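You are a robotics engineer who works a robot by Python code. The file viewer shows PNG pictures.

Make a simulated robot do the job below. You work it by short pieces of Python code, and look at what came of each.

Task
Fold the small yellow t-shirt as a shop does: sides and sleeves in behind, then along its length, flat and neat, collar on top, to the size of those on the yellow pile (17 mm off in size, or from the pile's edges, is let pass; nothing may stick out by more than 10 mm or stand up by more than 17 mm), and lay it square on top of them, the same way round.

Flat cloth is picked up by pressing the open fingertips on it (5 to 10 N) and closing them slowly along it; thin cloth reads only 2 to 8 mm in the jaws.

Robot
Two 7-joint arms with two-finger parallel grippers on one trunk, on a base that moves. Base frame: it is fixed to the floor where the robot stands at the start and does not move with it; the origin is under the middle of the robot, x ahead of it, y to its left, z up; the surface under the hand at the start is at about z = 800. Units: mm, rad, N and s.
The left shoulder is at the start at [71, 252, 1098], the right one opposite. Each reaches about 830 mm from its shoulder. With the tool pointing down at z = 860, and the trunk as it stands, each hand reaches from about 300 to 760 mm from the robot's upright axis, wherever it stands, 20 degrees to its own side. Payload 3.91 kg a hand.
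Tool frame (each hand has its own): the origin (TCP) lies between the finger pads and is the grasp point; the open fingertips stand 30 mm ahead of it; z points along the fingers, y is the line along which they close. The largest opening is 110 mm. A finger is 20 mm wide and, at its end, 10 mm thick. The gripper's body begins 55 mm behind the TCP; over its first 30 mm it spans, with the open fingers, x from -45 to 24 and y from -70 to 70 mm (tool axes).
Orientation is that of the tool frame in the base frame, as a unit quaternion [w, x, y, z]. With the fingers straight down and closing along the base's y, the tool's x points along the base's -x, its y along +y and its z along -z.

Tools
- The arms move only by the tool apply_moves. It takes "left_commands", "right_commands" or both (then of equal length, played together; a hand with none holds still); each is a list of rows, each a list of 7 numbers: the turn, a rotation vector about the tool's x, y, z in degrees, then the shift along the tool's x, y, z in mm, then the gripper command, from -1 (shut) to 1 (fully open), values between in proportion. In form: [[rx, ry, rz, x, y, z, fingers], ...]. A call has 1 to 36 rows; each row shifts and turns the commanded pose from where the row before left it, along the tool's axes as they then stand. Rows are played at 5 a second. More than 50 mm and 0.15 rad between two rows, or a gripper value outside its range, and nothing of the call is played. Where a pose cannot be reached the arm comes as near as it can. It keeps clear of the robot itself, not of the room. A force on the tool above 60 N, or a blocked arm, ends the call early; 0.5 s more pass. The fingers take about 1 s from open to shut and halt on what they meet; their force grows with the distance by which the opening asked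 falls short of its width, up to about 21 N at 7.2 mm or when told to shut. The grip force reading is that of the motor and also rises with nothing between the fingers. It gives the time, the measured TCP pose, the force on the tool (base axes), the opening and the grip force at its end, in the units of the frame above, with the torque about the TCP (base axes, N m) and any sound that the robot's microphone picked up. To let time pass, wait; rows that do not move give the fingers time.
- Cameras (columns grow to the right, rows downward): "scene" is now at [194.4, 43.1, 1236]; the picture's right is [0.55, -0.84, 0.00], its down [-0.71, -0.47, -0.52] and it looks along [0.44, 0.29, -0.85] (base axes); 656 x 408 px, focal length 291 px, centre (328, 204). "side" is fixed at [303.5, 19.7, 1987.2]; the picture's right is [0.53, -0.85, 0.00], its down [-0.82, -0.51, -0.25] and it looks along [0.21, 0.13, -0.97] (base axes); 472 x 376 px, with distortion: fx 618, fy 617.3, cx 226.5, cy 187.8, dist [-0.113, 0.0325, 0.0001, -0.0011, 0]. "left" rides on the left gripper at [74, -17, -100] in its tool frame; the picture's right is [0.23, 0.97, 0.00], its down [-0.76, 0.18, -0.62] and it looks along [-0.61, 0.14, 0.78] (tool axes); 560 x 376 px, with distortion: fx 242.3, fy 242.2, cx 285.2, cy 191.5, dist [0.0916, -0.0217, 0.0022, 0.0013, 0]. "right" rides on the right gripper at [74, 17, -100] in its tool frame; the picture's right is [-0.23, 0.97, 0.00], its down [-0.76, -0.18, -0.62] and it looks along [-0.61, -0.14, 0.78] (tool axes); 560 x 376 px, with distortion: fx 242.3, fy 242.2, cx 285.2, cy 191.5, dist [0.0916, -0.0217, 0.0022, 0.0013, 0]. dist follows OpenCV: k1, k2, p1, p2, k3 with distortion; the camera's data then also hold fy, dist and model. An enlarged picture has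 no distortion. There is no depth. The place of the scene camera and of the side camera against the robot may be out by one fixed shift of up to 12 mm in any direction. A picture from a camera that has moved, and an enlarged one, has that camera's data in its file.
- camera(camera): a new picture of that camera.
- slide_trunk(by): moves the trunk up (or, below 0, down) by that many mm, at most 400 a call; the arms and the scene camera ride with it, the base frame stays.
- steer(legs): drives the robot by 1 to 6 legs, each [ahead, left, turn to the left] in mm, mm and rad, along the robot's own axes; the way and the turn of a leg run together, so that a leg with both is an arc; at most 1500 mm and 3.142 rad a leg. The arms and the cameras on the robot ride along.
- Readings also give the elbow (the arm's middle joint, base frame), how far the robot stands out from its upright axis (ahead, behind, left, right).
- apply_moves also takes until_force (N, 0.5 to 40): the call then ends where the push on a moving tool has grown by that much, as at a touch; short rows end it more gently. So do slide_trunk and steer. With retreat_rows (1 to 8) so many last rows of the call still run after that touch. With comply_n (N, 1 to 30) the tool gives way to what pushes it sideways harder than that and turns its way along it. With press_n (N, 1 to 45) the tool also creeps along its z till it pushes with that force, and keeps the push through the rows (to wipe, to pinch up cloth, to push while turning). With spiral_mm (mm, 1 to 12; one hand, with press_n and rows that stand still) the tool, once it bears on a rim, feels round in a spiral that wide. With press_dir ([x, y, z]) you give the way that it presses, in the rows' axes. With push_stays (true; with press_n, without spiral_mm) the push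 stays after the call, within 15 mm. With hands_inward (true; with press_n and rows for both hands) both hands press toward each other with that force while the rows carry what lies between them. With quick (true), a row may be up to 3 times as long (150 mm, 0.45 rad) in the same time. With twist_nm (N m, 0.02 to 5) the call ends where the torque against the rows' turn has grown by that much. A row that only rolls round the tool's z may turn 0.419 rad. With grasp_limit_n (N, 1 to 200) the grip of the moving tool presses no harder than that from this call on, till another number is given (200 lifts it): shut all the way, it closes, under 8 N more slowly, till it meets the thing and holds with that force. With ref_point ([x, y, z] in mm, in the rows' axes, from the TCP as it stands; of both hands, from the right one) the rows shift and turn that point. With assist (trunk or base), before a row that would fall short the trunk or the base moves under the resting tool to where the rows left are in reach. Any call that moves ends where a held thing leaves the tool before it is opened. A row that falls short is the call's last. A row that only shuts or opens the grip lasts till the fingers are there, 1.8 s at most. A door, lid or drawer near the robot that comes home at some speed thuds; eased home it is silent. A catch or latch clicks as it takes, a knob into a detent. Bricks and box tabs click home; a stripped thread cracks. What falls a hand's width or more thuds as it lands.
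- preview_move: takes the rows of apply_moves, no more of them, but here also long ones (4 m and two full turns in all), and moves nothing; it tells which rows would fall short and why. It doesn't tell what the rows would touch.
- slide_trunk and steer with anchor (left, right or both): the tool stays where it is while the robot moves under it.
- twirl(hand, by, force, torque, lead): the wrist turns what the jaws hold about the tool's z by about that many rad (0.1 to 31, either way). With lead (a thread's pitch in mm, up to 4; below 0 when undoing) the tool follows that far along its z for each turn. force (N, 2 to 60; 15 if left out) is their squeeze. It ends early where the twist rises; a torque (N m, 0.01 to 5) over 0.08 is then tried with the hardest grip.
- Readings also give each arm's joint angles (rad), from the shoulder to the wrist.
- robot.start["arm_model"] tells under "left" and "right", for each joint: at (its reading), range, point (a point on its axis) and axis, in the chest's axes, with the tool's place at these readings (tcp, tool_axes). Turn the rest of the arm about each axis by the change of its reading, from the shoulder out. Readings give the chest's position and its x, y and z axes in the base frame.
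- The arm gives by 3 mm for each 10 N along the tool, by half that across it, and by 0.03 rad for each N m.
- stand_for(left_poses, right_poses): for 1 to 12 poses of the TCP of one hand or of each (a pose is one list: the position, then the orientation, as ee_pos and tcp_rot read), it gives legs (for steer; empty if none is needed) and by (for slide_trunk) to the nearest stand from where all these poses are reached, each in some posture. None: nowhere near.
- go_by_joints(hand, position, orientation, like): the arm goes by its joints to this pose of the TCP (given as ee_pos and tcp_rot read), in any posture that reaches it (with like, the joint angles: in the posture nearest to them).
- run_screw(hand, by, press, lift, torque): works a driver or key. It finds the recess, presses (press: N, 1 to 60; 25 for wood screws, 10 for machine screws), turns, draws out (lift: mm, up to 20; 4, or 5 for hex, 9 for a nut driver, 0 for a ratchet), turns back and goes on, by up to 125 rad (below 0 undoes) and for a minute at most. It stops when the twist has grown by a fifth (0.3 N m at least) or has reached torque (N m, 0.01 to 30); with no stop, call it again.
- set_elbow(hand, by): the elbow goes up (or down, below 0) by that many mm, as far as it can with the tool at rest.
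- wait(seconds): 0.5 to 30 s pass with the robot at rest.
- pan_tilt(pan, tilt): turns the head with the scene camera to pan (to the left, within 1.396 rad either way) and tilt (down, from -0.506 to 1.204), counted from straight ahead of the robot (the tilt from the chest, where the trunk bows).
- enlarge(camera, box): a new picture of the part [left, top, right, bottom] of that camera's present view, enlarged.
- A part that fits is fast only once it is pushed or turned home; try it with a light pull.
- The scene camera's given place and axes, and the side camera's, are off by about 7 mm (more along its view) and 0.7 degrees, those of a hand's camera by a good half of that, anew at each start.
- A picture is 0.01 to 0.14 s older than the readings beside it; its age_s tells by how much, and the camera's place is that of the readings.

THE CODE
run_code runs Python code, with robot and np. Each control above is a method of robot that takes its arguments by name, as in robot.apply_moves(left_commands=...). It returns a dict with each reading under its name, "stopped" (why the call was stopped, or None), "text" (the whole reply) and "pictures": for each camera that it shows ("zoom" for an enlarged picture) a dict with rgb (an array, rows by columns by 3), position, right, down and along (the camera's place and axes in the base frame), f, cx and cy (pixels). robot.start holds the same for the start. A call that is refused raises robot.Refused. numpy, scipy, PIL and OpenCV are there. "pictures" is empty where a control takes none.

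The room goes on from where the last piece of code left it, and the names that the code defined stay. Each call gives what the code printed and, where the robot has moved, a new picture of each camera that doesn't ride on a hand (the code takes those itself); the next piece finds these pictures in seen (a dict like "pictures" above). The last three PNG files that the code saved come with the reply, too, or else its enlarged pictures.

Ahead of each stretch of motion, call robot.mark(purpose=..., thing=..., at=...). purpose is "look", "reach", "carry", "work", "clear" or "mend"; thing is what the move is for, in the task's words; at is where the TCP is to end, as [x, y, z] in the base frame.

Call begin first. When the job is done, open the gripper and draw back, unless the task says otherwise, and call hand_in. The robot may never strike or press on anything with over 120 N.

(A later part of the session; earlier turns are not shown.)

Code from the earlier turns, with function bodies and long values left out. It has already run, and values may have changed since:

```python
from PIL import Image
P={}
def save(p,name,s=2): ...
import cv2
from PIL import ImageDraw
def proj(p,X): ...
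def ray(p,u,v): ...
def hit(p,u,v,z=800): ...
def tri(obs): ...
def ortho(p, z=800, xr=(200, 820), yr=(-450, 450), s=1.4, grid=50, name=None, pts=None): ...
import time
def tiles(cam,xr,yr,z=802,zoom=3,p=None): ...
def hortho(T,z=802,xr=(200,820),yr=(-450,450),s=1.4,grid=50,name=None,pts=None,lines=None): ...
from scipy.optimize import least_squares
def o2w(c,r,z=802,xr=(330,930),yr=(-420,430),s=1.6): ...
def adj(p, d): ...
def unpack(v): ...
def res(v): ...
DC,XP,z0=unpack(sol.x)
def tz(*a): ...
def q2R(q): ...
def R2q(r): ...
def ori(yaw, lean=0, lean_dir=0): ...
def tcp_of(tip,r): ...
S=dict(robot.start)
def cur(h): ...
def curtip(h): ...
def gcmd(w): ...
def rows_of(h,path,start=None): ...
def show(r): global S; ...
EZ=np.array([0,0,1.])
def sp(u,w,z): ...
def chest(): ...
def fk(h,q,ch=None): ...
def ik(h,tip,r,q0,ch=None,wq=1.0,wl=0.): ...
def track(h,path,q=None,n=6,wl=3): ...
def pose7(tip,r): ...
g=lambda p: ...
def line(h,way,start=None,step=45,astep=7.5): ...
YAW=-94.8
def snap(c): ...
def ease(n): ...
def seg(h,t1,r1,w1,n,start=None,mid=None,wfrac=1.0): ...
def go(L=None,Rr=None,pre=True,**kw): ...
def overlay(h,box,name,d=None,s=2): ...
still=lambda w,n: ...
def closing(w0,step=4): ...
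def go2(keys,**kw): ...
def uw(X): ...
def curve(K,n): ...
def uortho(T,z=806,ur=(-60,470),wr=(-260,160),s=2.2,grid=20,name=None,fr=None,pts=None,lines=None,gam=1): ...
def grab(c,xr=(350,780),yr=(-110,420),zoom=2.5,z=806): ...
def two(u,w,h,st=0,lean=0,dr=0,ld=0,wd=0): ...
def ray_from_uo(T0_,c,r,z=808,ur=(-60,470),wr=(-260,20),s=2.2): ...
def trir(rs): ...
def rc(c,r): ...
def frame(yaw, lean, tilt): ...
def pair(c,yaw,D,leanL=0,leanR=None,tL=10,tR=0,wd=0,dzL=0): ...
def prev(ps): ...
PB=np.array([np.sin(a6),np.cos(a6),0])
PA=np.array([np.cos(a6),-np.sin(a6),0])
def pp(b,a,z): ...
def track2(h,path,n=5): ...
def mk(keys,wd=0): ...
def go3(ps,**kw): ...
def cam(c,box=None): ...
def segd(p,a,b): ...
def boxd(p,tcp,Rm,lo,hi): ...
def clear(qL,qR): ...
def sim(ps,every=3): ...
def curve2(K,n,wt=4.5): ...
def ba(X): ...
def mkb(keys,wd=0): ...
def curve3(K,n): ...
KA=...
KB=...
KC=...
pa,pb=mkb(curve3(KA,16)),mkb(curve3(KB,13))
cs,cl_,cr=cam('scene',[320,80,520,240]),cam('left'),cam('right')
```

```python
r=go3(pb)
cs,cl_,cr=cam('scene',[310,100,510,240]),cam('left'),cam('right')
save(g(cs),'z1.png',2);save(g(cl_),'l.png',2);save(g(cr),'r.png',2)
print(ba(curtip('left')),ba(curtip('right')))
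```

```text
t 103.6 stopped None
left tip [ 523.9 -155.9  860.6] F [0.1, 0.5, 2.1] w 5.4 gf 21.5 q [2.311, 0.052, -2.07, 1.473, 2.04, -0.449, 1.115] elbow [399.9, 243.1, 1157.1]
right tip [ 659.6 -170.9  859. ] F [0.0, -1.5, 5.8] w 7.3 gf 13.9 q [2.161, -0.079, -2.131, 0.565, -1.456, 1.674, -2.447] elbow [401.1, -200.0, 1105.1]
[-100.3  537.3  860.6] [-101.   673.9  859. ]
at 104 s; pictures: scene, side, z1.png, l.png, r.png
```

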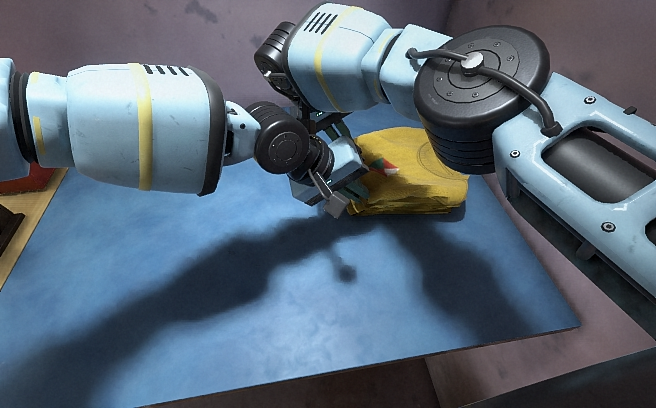

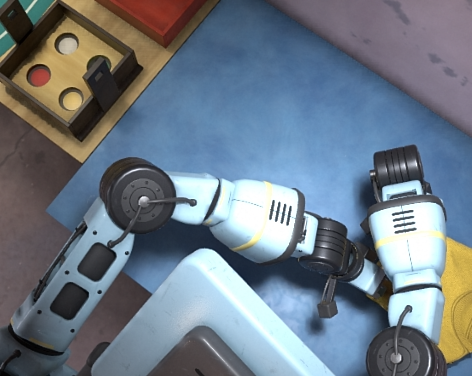

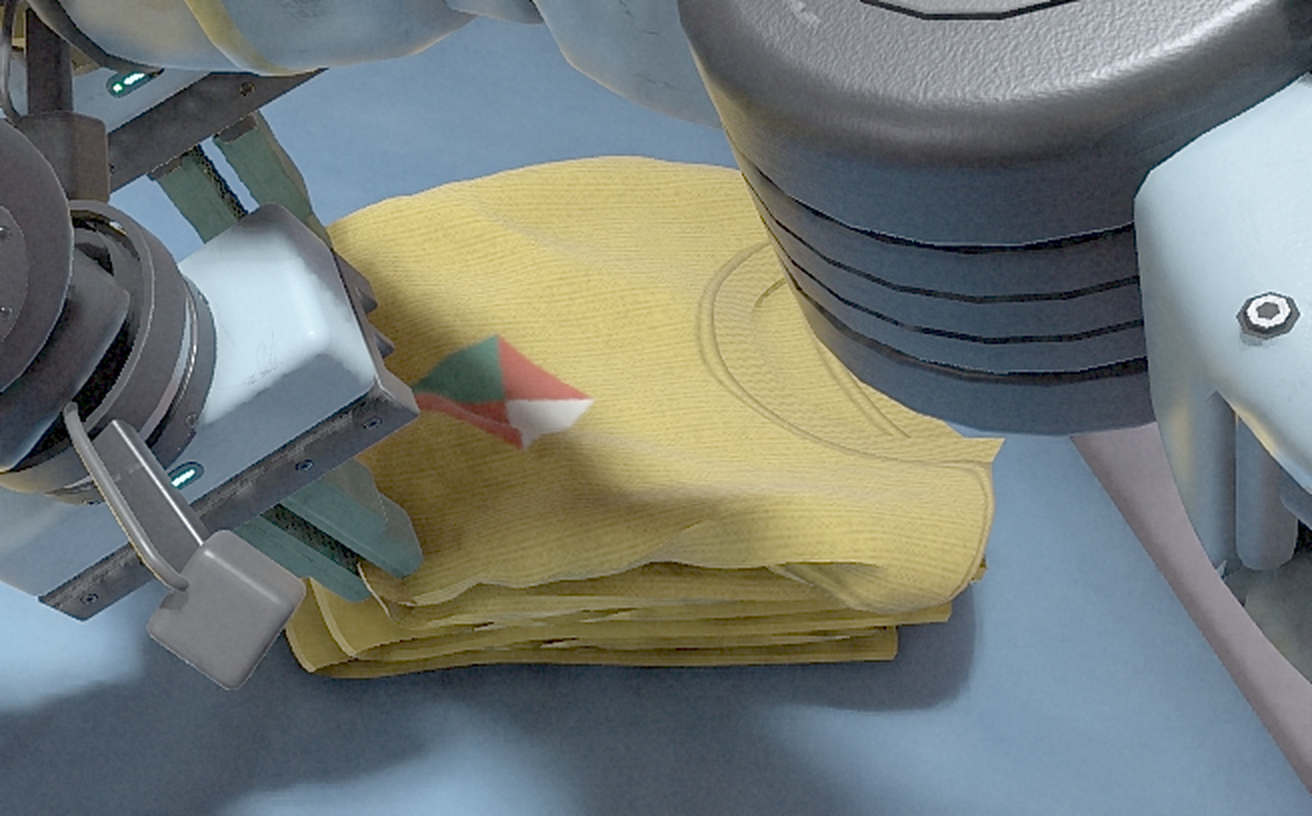

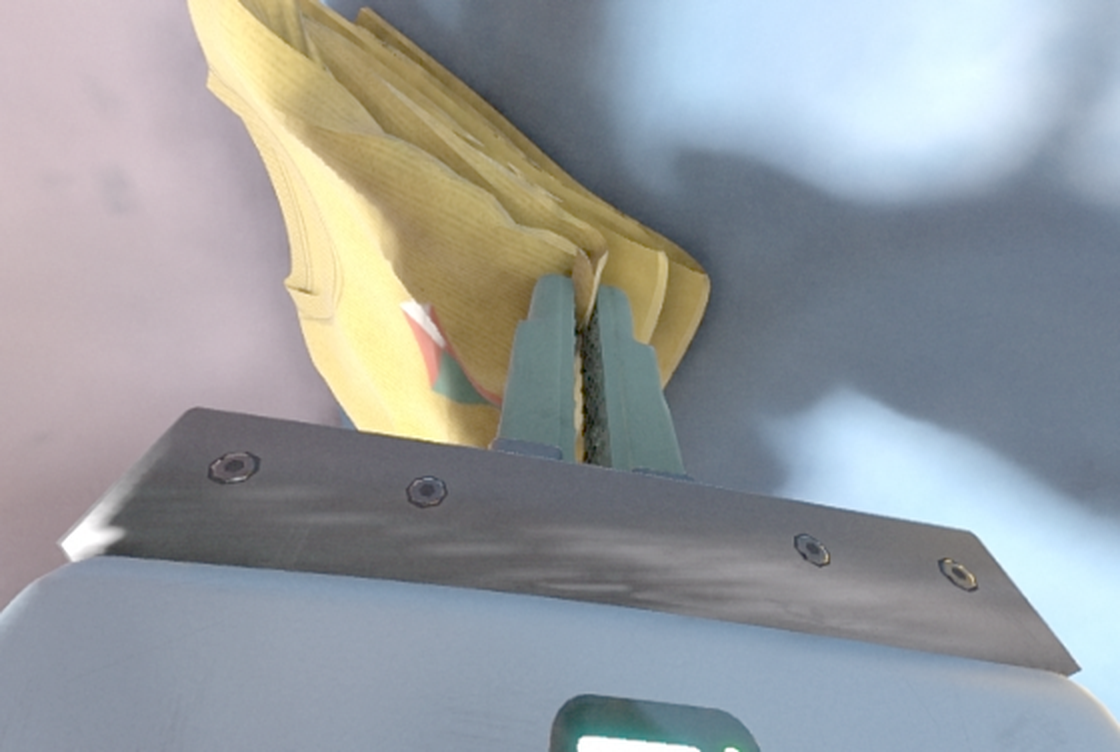

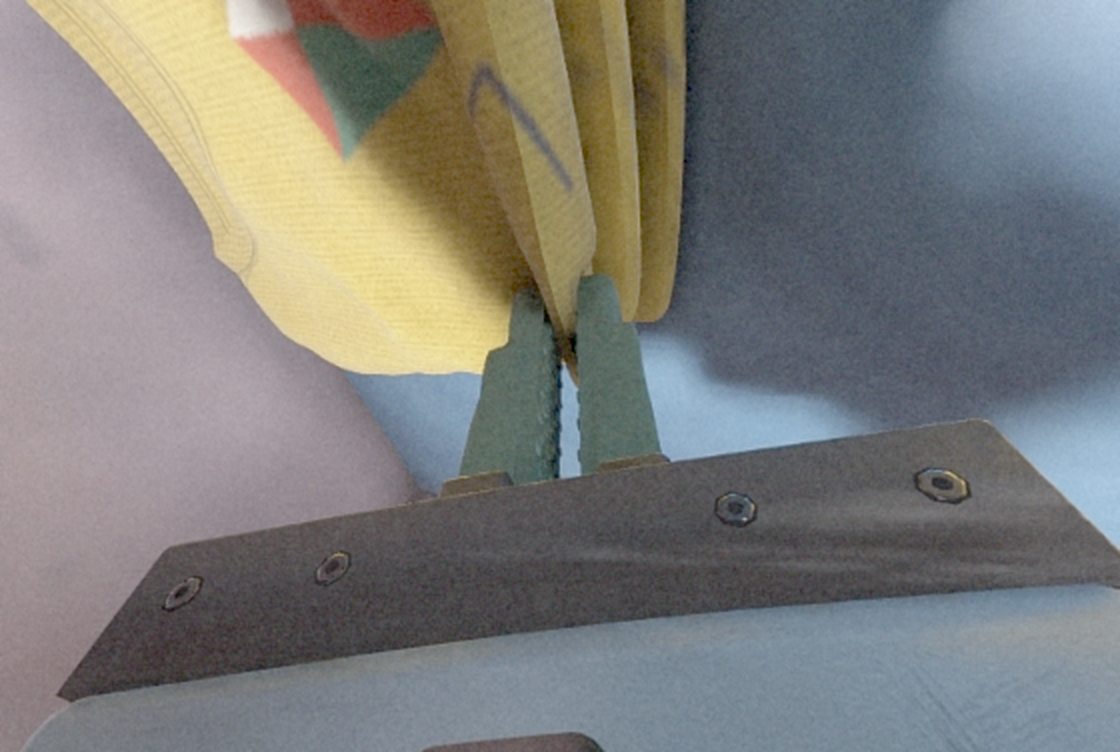

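```python
cl_=cam('left',[60,0,380,230]);cr=cam('right',[0,0,350,235]);cd=cam('side',[400,230,472,376])
save(g(cl_),'l.png',2);save(g(cr),'r.png',2);save(g(cd),'z3.png',2)
```

```text
at 104 s; pictures: l.png, r.png, z3.png
```

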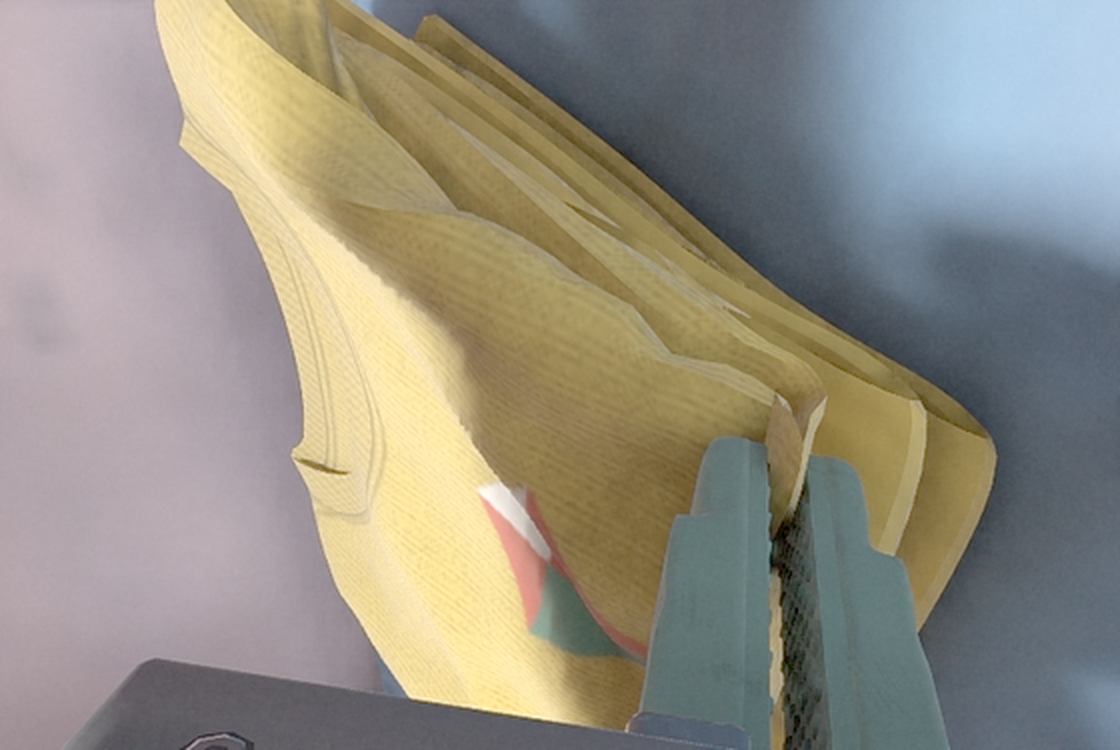

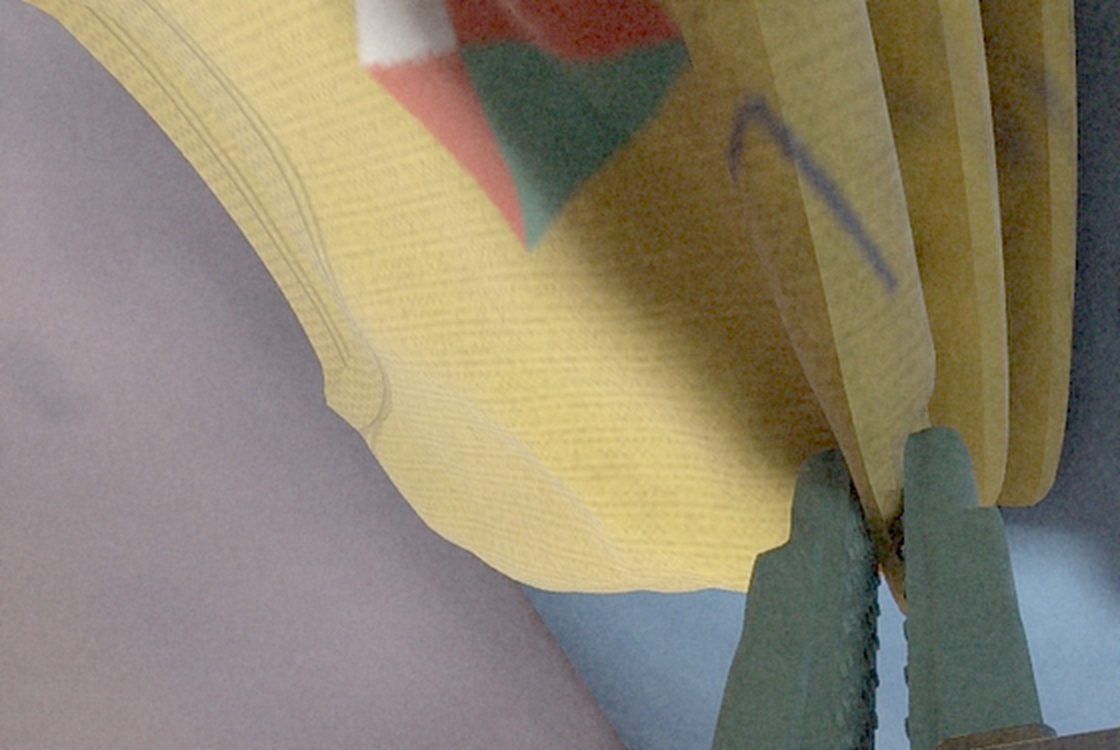

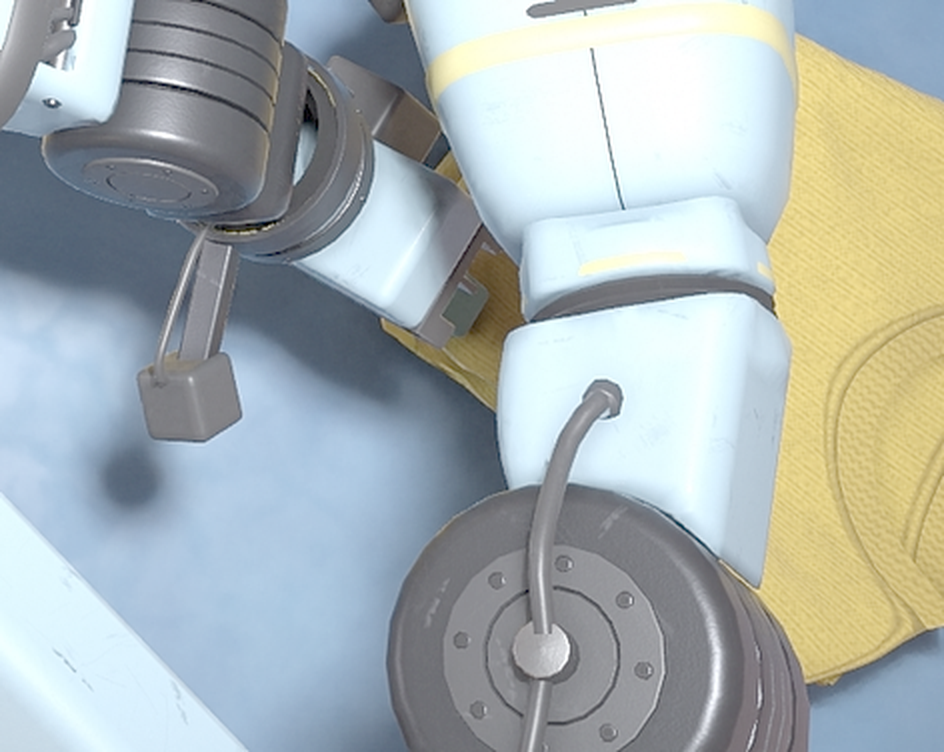

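```python
for n,obs in[('kite top',[(cs,594,402),(cl_,478,490),(cr,363,68)]),('kite far',[(cs,499,336),(cl_,532,633),(cr,531,249)]),('kite c',[(cs,505,400),(cl_,551,557),(cr,460,48)]),('kite near',[(cs,523,447),(cl_,528,486)]),
  ('collar near tip',[(cs,1004,439),(cl_,180,146)]),('collar far tip',[(cl_,292,457),(cr,326,403)]),('collar near base',[(cs,992,465),(cl_,186,115),(cd,922,638)]),('pile near corner',[(cs,356,657),(cl_,920,402)]),('lower hem corner',[(cs,896,659),(cl_,432,14)])]:
    X,e=tri([(p,u/2,v/2) for p,u,v in obs]);print(n,ba(X),np.round(e,1))
for z in(845,860): print(z,'side: near shoulder',ba(hit(cd,812/2,682/2,z)),'far edge',ba(hit(cd,800/2,35/2,z)),ba(hit(cd,940/2,100/2,z)),' scene: near shoulder',ba(hit(cs,900/2,612/2,z)),ba(hit(cs,975/2,570/2,z)))
```

```text
kite top [-181.9  590.4  863.3] [1.8 0.8 2.5]
kite far [-157.3  621.7  866.1] [0.9 1.  1.9]
kite c [-153.2  592.6  864.2] [1.7 1.8 2.2]
kite near [-147.   559.   876.4] [0.9 0.9]
collar near tip [-305.4  555.9  862.1] [0.8 0.8]
collar far tip [-297.9  659.1  858.5] [2.4 2.4]
collar near base [-296.5  543.3  862.9] [0.9 2.2 3.1]
pile near corner [-88.8 515.2 840.6] [1. 1.]
lower hem corner [-272.7  516.1  804.4] [1.3 1.3]
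845 side: near shoulder [-280.7  507.5  845. ] far edge [-150.1  702.3  845. ] [-204.8  713.6  845. ]  scene: near shoulder [-255.3  504.5  845. ] [-285.1  517.1  845. ]
860 side: near shoulder [-276.3  504.7  860. ] far edge [-147.4  696.9  860. ] [-201.4  708.1  860. ]  scene: near shoulder [-245.8  493.9  860. ] [-274.4  506.   860. ]
at 104 s; pictures: none, as the robot has not moved
```

```python
D3=135.5
ps=mkb([(-100.5,605.5,862,38,30,9,0)],0)+mkb([(-100,605.5,864,38,30,9,0),(-95,605.5,866,38,30,9,0),(-86,605.5,871,37,29,9,0),(-75,605.5,879,35,26,9,0),(-62,604,892,31,21,9,0),(-48,601,910,26,15,9,0)],21)
ps+=mkb([(-30,596,932,21,10,9,0),(-8,589,953,16,5,9,0),(18,580,970,11,2,9,0)],30)
print(prev(ps));sim(ps,3)
robot.mark(purpose='clear',thing='the folded yellow t-shirt, letting go on the pile',at=tcp_of(*ps[-1][0][:2]).tolist())
r=go3(ps)
cs,cl_,cr=cam('scene',[310,100,510,240]),cam('left'),cam('right')
save(g(cs),'z1.png',2);save(g(cl_),'l.png',2);save(g(cr),'r.png',2)
```

```text
every row is in reach
2 [ 525. -151.  868.] [ 660. -165.  866.] camL,camR,wall,elbow 72 14 237 [ 400. -195. 1104.] err 0.0 0.0 qR [ 2.15 -0.09 -2.07  0.54 -1.5   1.7  -2.46]
5 [ 527. -118.  894.] [ 662. -132.  892.] camL,camR,wall,elbow 79 14 231 [ 400. -202. 1122.] err 0.0 0.0 qR [ 2.2  -0.07 -1.96  0.57 -1.46  1.69 -2.44]
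8 [518. -62. 955.] [652. -77. 953.] camL,camR,wall,elbow 100 14 203 [ 398. -229. 1161.] err 0.0 0.0 qR [ 2.3   0.02 -1.81  0.73 -1.32  1.64 -2.36]
9 [511. -36. 972.] [646. -50. 970.] camL,camR,wall,elbow 101 14 211 [ 396. -220. 1169.] err 0.0 0.0 qR [ 2.32 -0.01 -1.78  0.72 -1.29  1.63 -2.33]
t 106.1 stopped None
left tip [512.  -37.1 971.2] F [0.1, -0.2, 0.1] w 30.2 gf 0.0 q [2.662, 0.162, -2.023, 1.618, 2.075, -1.014, 1.173] elbow [359.2, 279.0, 1265.9]
right tip [647.5 -50.3 968.3] F [-0.2, -0.3, 0.4] w 30.5 gf 0.0 q [2.354, -0.026, -1.876, 0.696, -1.189, 1.609, -2.353] elbow [393.9, -215.0, 1174.0]
at 106 s; pictures: scene, side, z1.png, l.png, r.png
```

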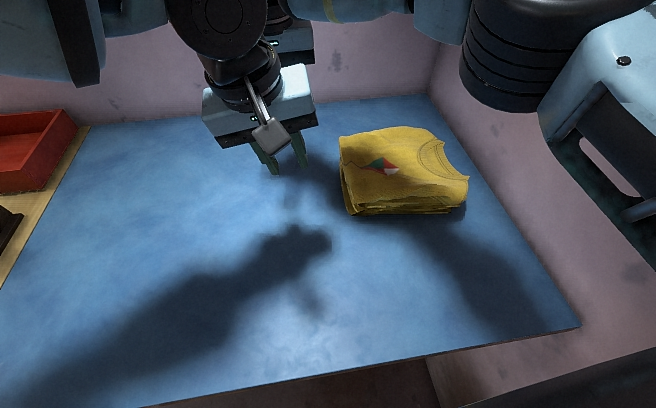

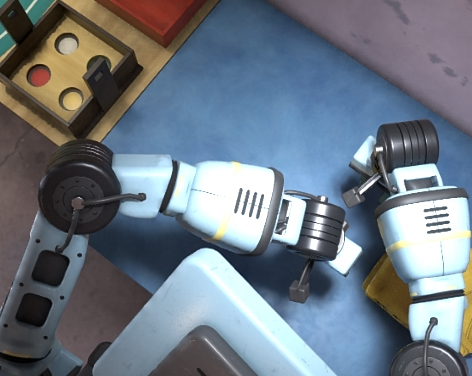

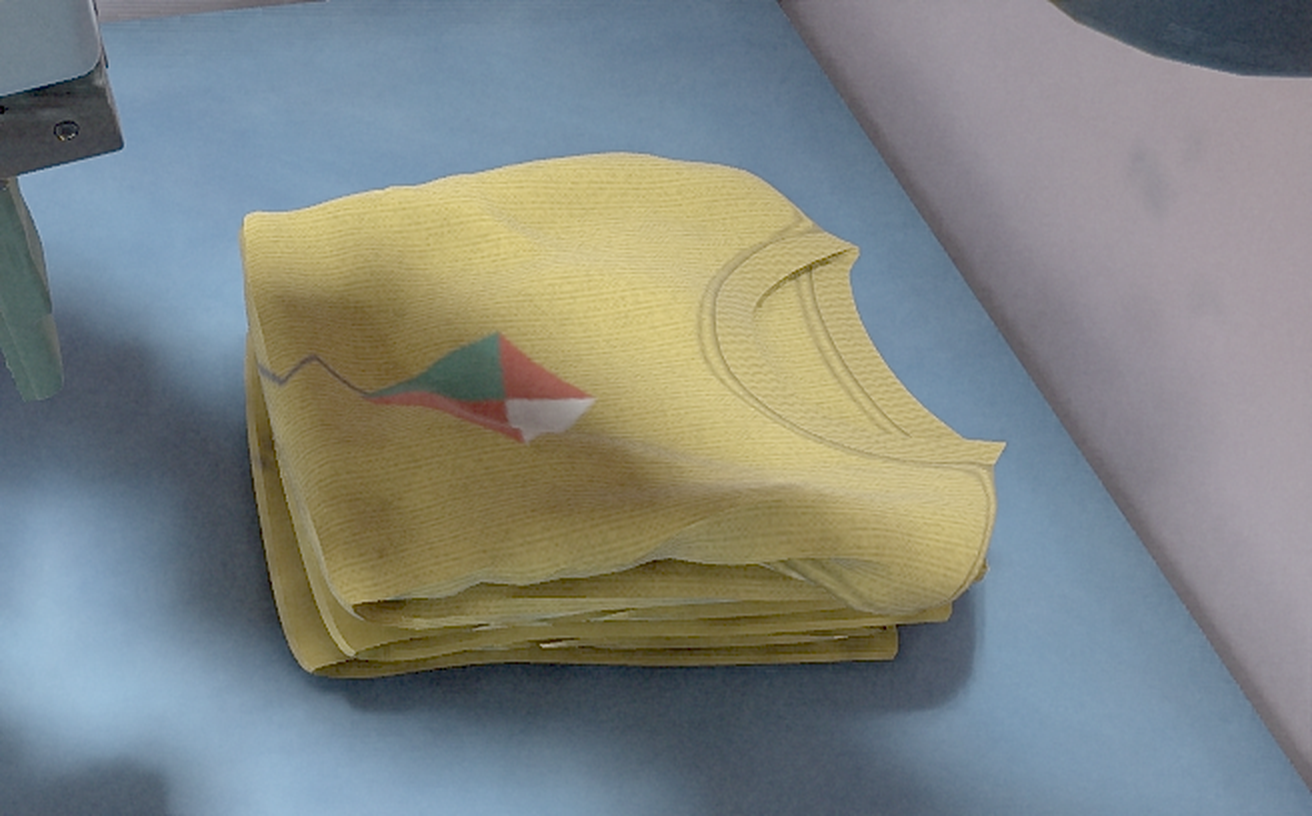

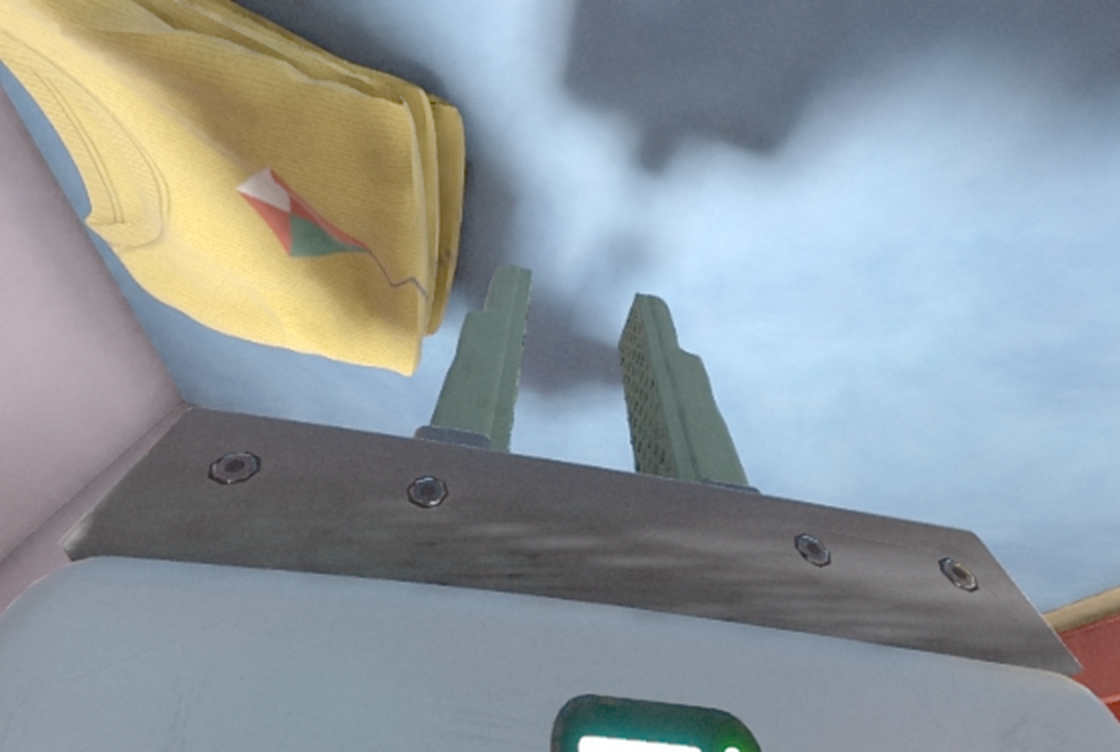

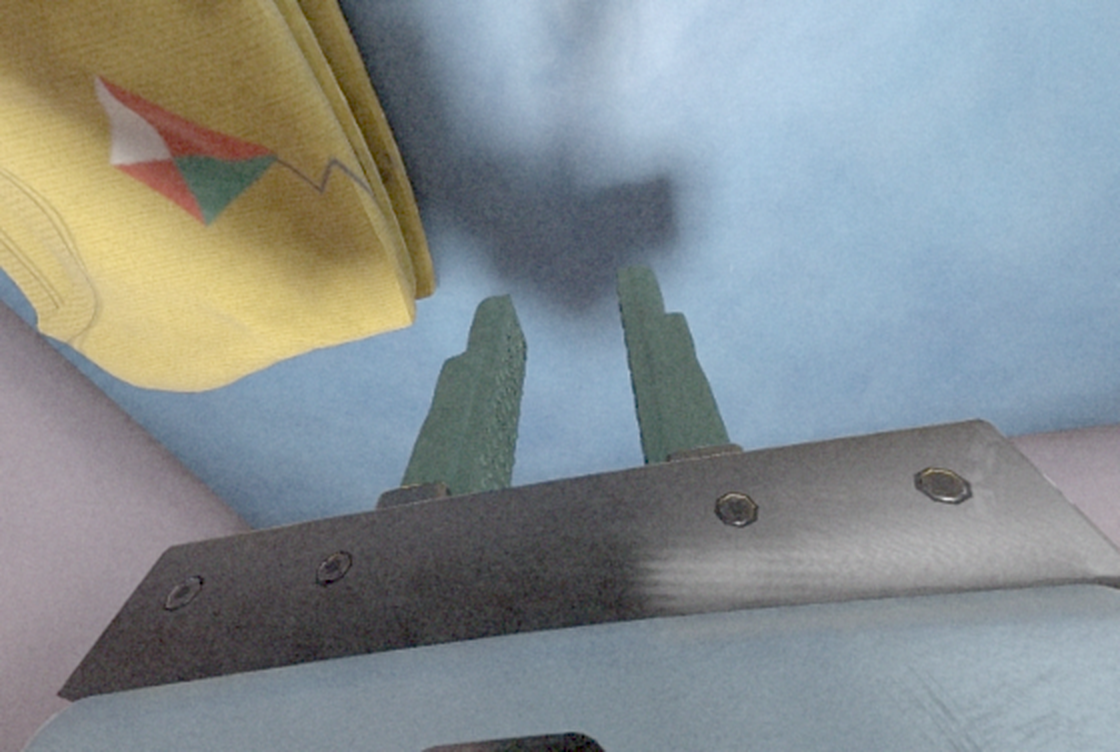

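```python
PF=(np.zeros(3),PB,PA)
def grabp(c,zoom):
    T=[adj(p,DC[c]) for p in tiles(c,(470,720),(-390,-120),z=860,zoom=zoom)]
    if c=='scene':
        for q in T: q['position']=q['position']-np.array([3.7,-1.5,0])
    return T
TP={'scene':grabp('scene',5.5),'left':grabp('left',4),'right':grabp('right',4),'side':grabp('side',5)}
print({c:len(TP[c]) for c in TP})
PU=dict(ur=(-330,-60),wr=(480,740),s=3.5,fr=PF)
for c in('scene','left','right'): uortho(TP[c],z=864,name=f'q_{c}.png',gam=.7,**PU)
```

```text
{'scene': 4, 'left': 6, 'right': 9, 'side': 6}
at 106 s; pictures: q_scene.png, q_left.png, q_right.png
```

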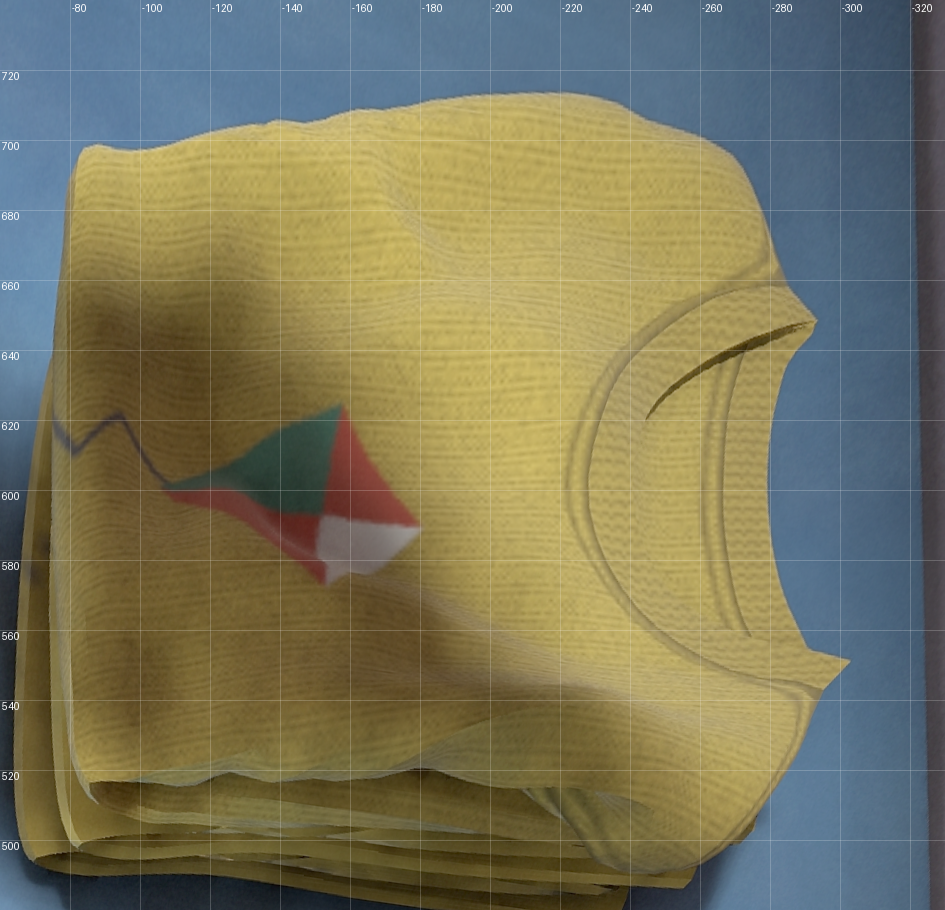

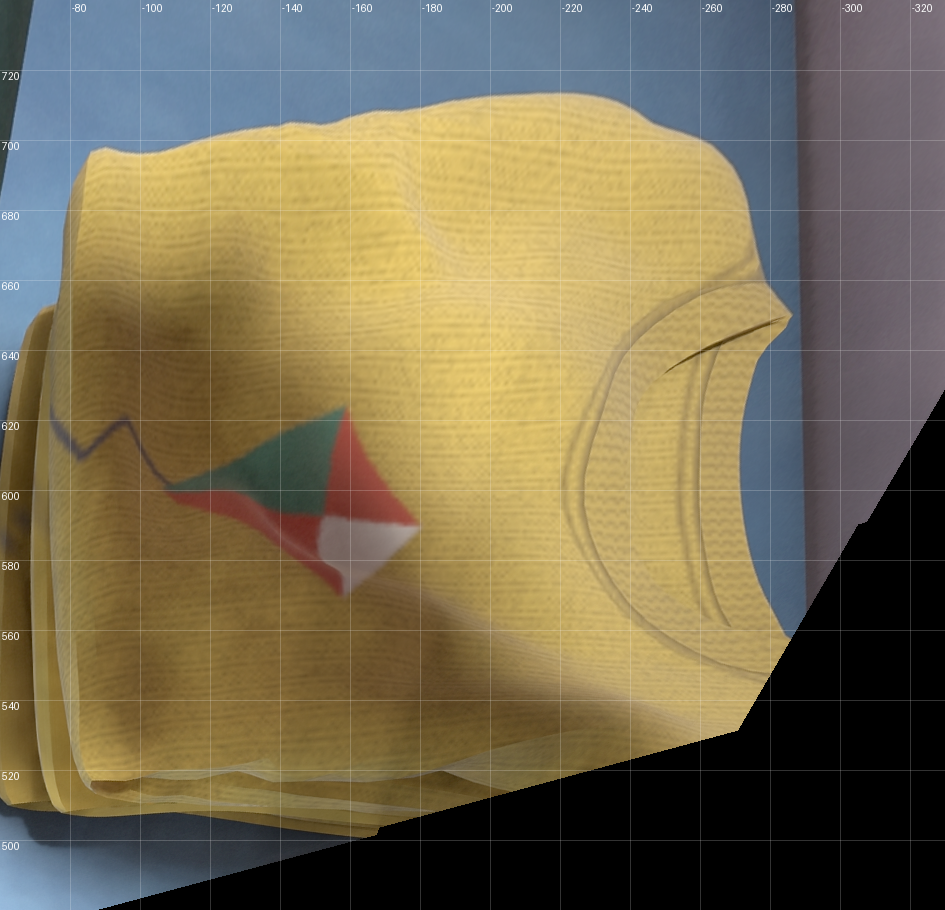

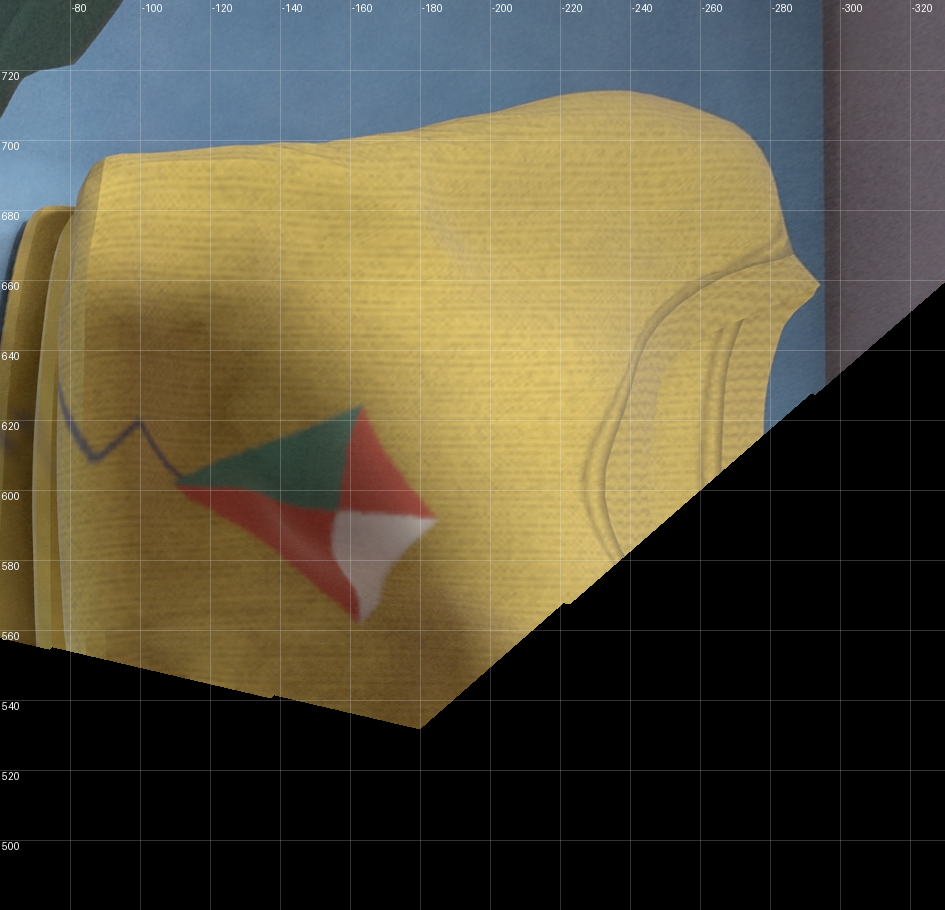

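```python
F={'scene':dict(kt=(422,526),kf=(343,404),kc=(320,516),kn=(325,586),kb=(162,488),t1=(120,413),t2=(74,451),cf=(817,320),nk=(588,478)),
   'left':dict(kt=(420,524),kf=(346,406),kc=(322,516),kn=(343,597),kb=(163,489),t1=(127,419),t2=(80,458),cf=(792,315)),
   'right':dict(kt=(439,521),kf=(362,405),kc=(338,511),kn=(361,625),kb=(174,483),t1=(139,421),t2=(94,460),cf=(820,285))}
del F['scene']['nk']
def pw(c,r,z=864): return pp(-60-c/3.5,740-r/3.5,z)
def fit_shift(F,TP,ref='scene'):
    cs_=list(F);ns=sorted({n for c in F for n in F[c]})
    def rs(v):
        sh=dict(zip(cs_,v[:3*len(cs_)].reshape(-1,3)));X=dict(zip(ns,v[3*len(cs_):].reshape(-1,3)));r=[]
        for c in cs_:
            o=TP[c][0]['position']
            for n,q in F[c].items(): d=pw(*q)-o;d/=np.linalg.norm(d);r+=list(np.cross(X[n]-o-sh[c],d)/.4)
            r+=list(sh[c]/(2 if c==ref else 3))
        return np.array(r)
    s=least_squares(rs,np.r_[np.zeros(3*len(cs_)),np.concatenate([pw(*next(F[c][n] for c in cs_ if n in F[c])) for n in ns])])
    sh=dict(zip(cs_,s.x[:3*len(cs_)].reshape(-1,3)));X=dict(zip(ns,s.x[3*len(cs_):].reshape(-1,3)));print('cost',s.cost,{c:sh[c].round(1) for c in sh});print({n:ba(X[n]) for n in X})
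    return sh
sh=fit_shift(F,TP)
TQ={c:[dict(p,position=p['position']+sh[c]) for p in TP[c]] for c in sh}
from scipy.ndimage import gaussian_filter,median_filter
def plane(T,z,ur=(-320,-65),wr=(490,730),s=2.5):
    H=int((wr[1]-wr[0])*s);W=int((ur[1]-ur[0])*s)
    X=(wr[1]-(np.arange(H)+.5)/s)[:,None,None]*PA+(ur[1]-(np.arange(W)+.5)/s)[None,:,None]*PB+z*EZ
    acc=np.zeros((H,W),np.float32);ws=np.zeros((H,W),np.float32)
    for p in T:
        if 'hp' not in p:
            y=np.log(p['rgb'][...,:2].astype(np.float32).sum(-1)+10);p['hp']=cv2.GaussianBlur(y,(0,0),.7)-cv2.GaussianBlur(y,(0,0),8)
        uv=proj(p,X).astype(np.float32);h,w=p['hp'].shape
        wt=np.clip(np.minimum(np.minimum(uv[...,0],w-1-uv[...,0]),np.minimum(uv[...,1],h-1-uv[...,1])),0,30)
        acc+=cv2.remap(p['hp'],uv[...,0],uv[...,1],cv2.INTER_LINEAR)*wt;ws+=wt
    im=acc/np.maximum(ws,1e-6);im=cv2.GaussianBlur(im,(0,0),.8)-cv2.GaussianBlur(im,(0,0),4)
    return im/np.sqrt(cv2.GaussianBlur(im*im,(0,0),6)+1e-6),ws>0
def sweep(TQ,pairs,zs=np.arange(842,895,.5),sig=8):
    V=[]
    for z in zs:
        I={c:plane(TQ[c],z) for c in {c for pr in pairs for c in pr}};num=0;den=0
        for a,b in pairs:
            m=(I[a][1]&I[b][1]).astype(np.float32);num=num+I[a][0]*I[b][0]*m;den=den+m
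        V.append(cv2.GaussianBlur(num/np.maximum(den,1),(0,0),sig))
    return np.array(V),zs
t0=time.time();V,zs=sweep(TQ,[('scene','left'),('scene','right'),('left','right')]);print(time.time()-t0)
import matplotlib;matplotlib.use('Agg');import matplotlib.pyplot as plt
def hplot(V,zs,name):
    V2=gaussian_filter(V,(1.5,0,0));Hm=zs[V2.argmax(0)];C=V2.max(0)
    f,ax=plt.subplots(1,2,figsize=(17,7.5));ex=[-65,-320,490,730]
    f.colorbar(ax[0].imshow(np.where(C>.1,Hm,np.nan),extent=ex,cmap='turbo',vmin=845,vmax=890),ax=ax[0]);f.colorbar(ax[1].imshow(C,extent=ex),ax=ax[1]);f.tight_layout();f.savefig(name,dpi=90);plt.close(f);return Hm,C
Hm,C=hplot(V,zs,'h.png')
```

```text
cost 7.461435352522301 {'scene': array([ 0.4, -1.1,  0.2]), 'left': array([-1. ,  1.2,  2.6]), 'right': array([ 0.1,  1.2, -3. ])}
{'cf': array([-302.3,  661. ,  854.1]), 'kb': array([-107.4,  601.9,  863.2]), 'kc': array([-152.9,  593.7,  863.7]), 'kf': array([-158.3,  623.4,  865.8]), 'kn': array([-149.3,  562.3,  875.8]), 'kt': array([-181.8,  591.1,  863.5]), 't1': array([-94.5, 618.4, 867.9]), 't2': array([-81.4, 607.4, 868. ])}
26.70859408378601
Traceback (most recent call last):
  File "code59", line 43, in <module>
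    import matplotlib;matplotlib.use('Agg');import matplotlib.pyplot as plt
    ^^^^^^^^^^^^^^^^^
ModuleNotFoundError: No module named 'matplotlib'
at 106 s; pictures: none, as the robot has not moved
```

```python
def hplot(V,zs,name,thr=.1):
    V2=gaussian_filter(V,(1.5,0,0));Hm=zs[V2.argmax(0)];C=V2.max(0)
    im=cv2.applyColorMap(np.clip((Hm-845)/45*255,0,255).astype(np.uint8),cv2.COLORMAP_TURBO)[...,::-1].copy();im[C<thr]=0
    I=Image.fromarray(im).resize((im.shape[1]*2,im.shape[0]*2),Image.NEAREST);D=ImageDraw.Draw(I)
    for a in range(500,730,10):
        D.text((0,(730-a)*5-5),str(a),fill=(255,255,255))
        for b in range(-80,-320,-10):
            i,j=int((730-a)*2.5),int((-65-b)*2.5)
            if C[i,j]>thr: D.text((j*2-8,i*2-5),'%d'%(Hm[i,j]-800),fill=(0,0,0))
    for b in range(-80,-320,-20): D.text(((-65-b)*5-10,0),str(b),fill=(255,255,255))
    I.save(name);return Hm,C
Hm,C=hplot(V,zs,'h.png')
```

```text
at 106 s; pictures: h.png
```

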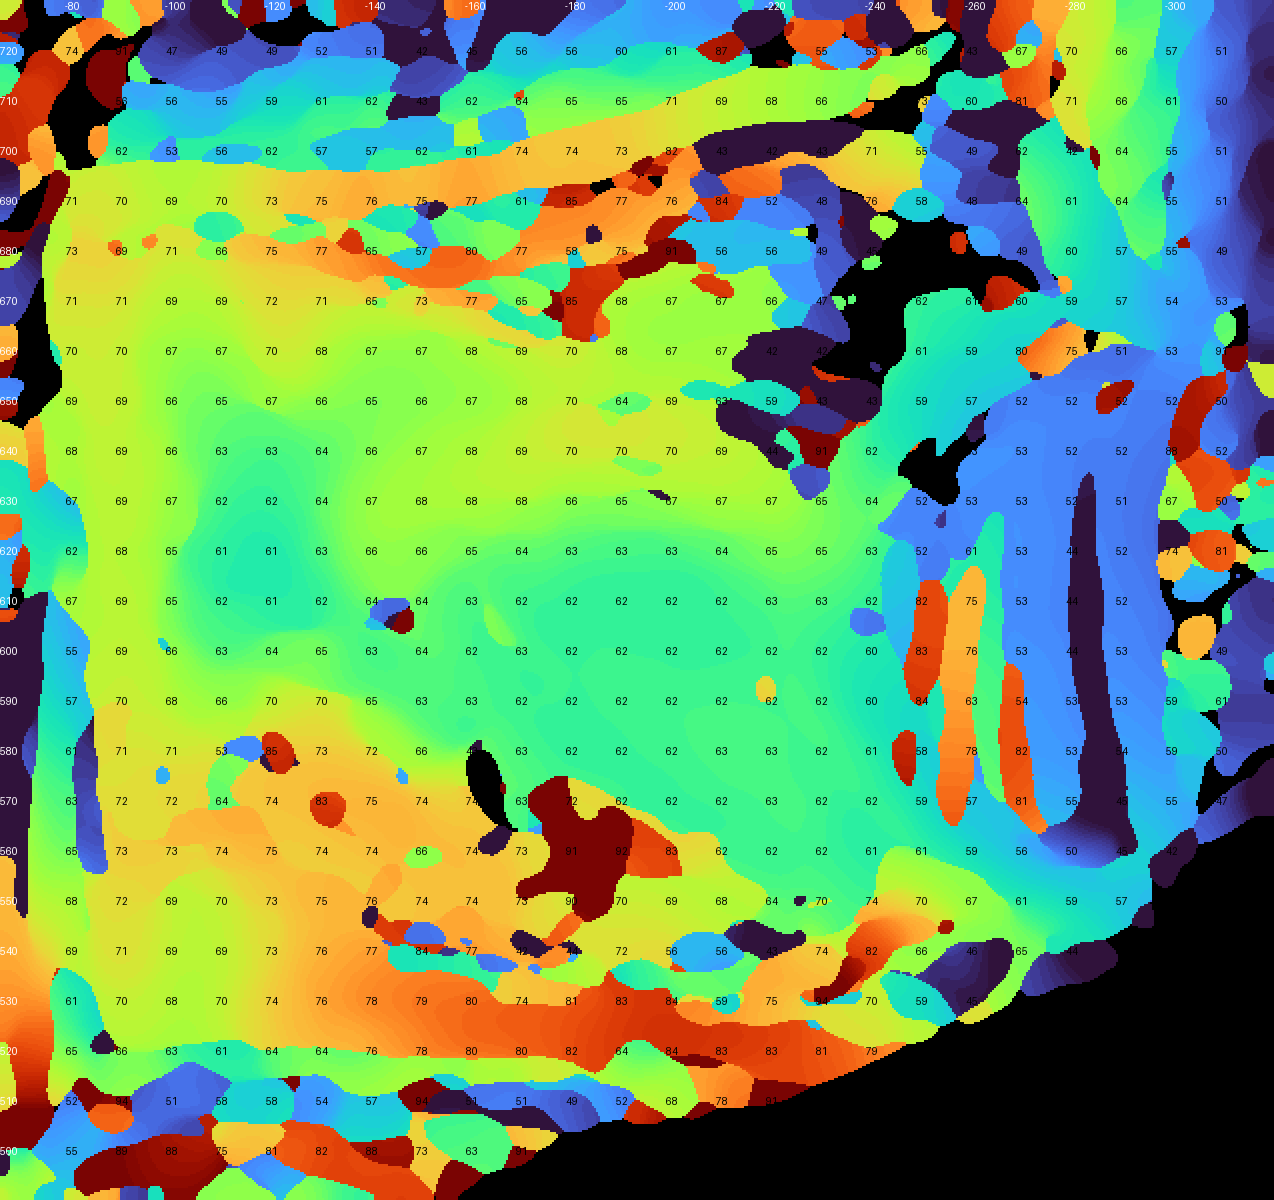

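```python
def fake(h,tip,r):
    p=tcp_of(tip,r);c=P[h];p0,r0=np.array(robot.start[h+'_ee_pos']),q2R(robot.start[h+'_tcp_rot']);q=dict(c);M=r*r0.inv()
    q['position']=p+M.apply(c['position']-p0)
    for k in('right','down','along'): q[k]=M.apply(c[k])
    return q
cR=fake('right',[432.1,154.4,1038.1],frame(-185.5,15,0));cL=fake('left',[568.5,141.1,1039.4],frame(-185.5,15,6))
print('small thing',tri([(cR,466/2,336/2),(cL,402/2,353/2)]),'stool leg',hit(cR,437/2,388/2,0).round(0),'left knee',hit(cR,762/2,295/2,450).round(0))
cL2=fake('left',[426.9,346.4,958.9],ori(YAW,16,-4.8));cR2=fake('right',[400.1,-32.2,958.8],ori(YAW,16,-4.8))
print('red thing',tri([(cL2,95/2,66/2),(cR2,148/2,110/2)]),'metal',tri([(cL2,188/2,192/2),(cR2,270/2,196/2)]))
# outline: carve a voxel volume with the yellow masks of all views
def ymask(p): h=cv2.cvtColor(np.ascontiguousarray(p['rgb']),cv2.COLOR_RGB2HSV);return ((h[...,0]>12)&(h[...,0]<38)&(h[...,1]>90))
for c in('scene','left','right'):
    for z in(850,858,866,874):
        out=[]
        for b in(-100,-150,-200,-220,-240,-260):
            X=np.array([pp(b,a,z) for a in np.arange(670,750,.5)]);ok=np.zeros(len(X),bool)
            for p in TQ[c]:
                if 'ym' not in p: p['ym']=ymask(p)
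                uv=proj(p,X).round().astype(int);h,w=p['ym'].shape;i=(uv[:,0]>=0)&(uv[:,0]<w)&(uv[:,1]>=0)&(uv[:,1]<h);ok[i]|=p['ym'][uv[i,1],uv[i,0]]
            out.append(670+.5*np.nonzero(ok)[0].max() if ok.any() else None)
        print(c,z,out)
uortho(TP['side'],z=860,name='q_side.png',gam=.7,**PU);
```

```text
small thing (array([309.072, 353.576, 828.273]), [7.855436745701496, 7.855436745701576]) stool leg [-389. 1260.    0.] left knee [ 75. 116. 450.]
red thing (array([-888.064,  128.969,   71.735]), [2.2144710847965556, 2.214471084796777]) metal (array([-741.09 , -105.914,   65.814]), [14.245059940501658, 14.245059940501562])
scene 850 [np.float64(714.5), np.float64(723.0), np.float64(730.0), np.float64(731.0), np.float64(730.0), np.float64(721.5)]
scene 858 [np.float64(704.5), np.float64(712.5), np.float64(720.5), np.float64(720.5), np.float64(718.5), np.float64(709.5)]
scene 866 [np.float64(694.5), np.float64(702.5), np.float64(710.0), np.float64(710.5), np.float64(705.5), np.float64(698.0)]
scene 874 [np.float64(685.0), np.float64(693.0), np.float64(700.0), np.float64(700.0), np.float64(693.0), np.float64(685.5)]
left 850 [np.float64(715.5), np.float64(723.0), np.float64(730.0), np.float64(732.5), np.float64(733.0), np.float64(727.5)]
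left 858 [np.float64(705.0), np.float64(713.5), np.float64(721.0), np.float64(722.5), np.float64(721.5), np.float64(711.5)]
left 866 [np.float64(695.5), np.float64(703.0), np.float64(711.5), np.float64(712.5), np.float64(708.0), np.float64(698.5)]
left 874 [np.float64(686.0), np.float64(694.0), np.float64(701.5), np.float64(701.0), np.float64(692.0), np.float64(679.0)]
right 850 [np.float64(701.5), np.float64(704.5), np.float64(712.0), np.float64(716.0), np.float64(719.5), np.float64(718.5)]
right 858 [np.float64(697.5), np.float64(700.5), np.float64(708.5), np.float64(713.5), np.float64(715.5), np.float64(710.5)]
right 866 [np.float64(693.5), np.float64(696.5), np.float64(706.0), np.float64(710.5), np.float64(709.0), np.float64(702.0)]
right 874 [np.float64(689.5), np.float64(693.5), np.float64(703.5), np.float64(706.0), np.float64(701.0), np.float64(686.0)]
at 106 s; pictures: q_side.png
```

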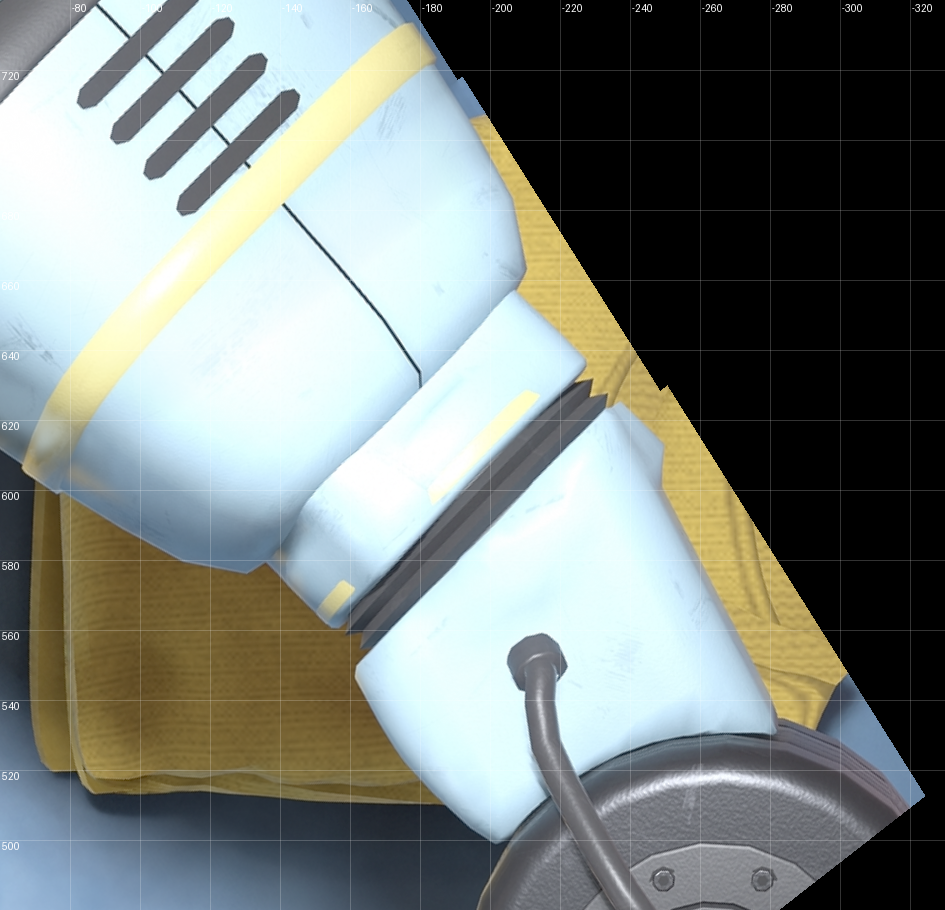

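```python
GB,GA=-269,604
robot.mark(purpose='mend',thing="the folded yellow t-shirt, whose shoulders have unrolled past the pile's edges",at=tcp_of(pp(GB,GA,850),frame(-186,0,0)).tolist())
r=show(robot.steer(legs=[[-20,185,0]]));print(S['robot x, y, heading'],S['chest position'],S['stands out'])
```

```text
t 108.7 stopped None
left tip [491.4 146.7 970.9] F [0.0, 0.2, 0.2] w 30.2 gf 0.1 q [2.662, 0.162, -2.023, 1.62, 2.075, -1.012, 1.173] elbow [338.0, 462.0, 1266.1]
right tip [627.  133.9 968.7] F [-0.2, 0.2, 0.4] w 30.5 gf 0.1 q [2.354, -0.026, -1.876, 0.7, -1.189, 1.609, -2.351] elbow [375.0, -31.9, 1173.9]
[-23.2, 180.0, 0.007] [33.9, 181.9, 1107.5] [700.0, 300.0, 350.0, 310.0]
at 109 s; pictures: scene, side
```

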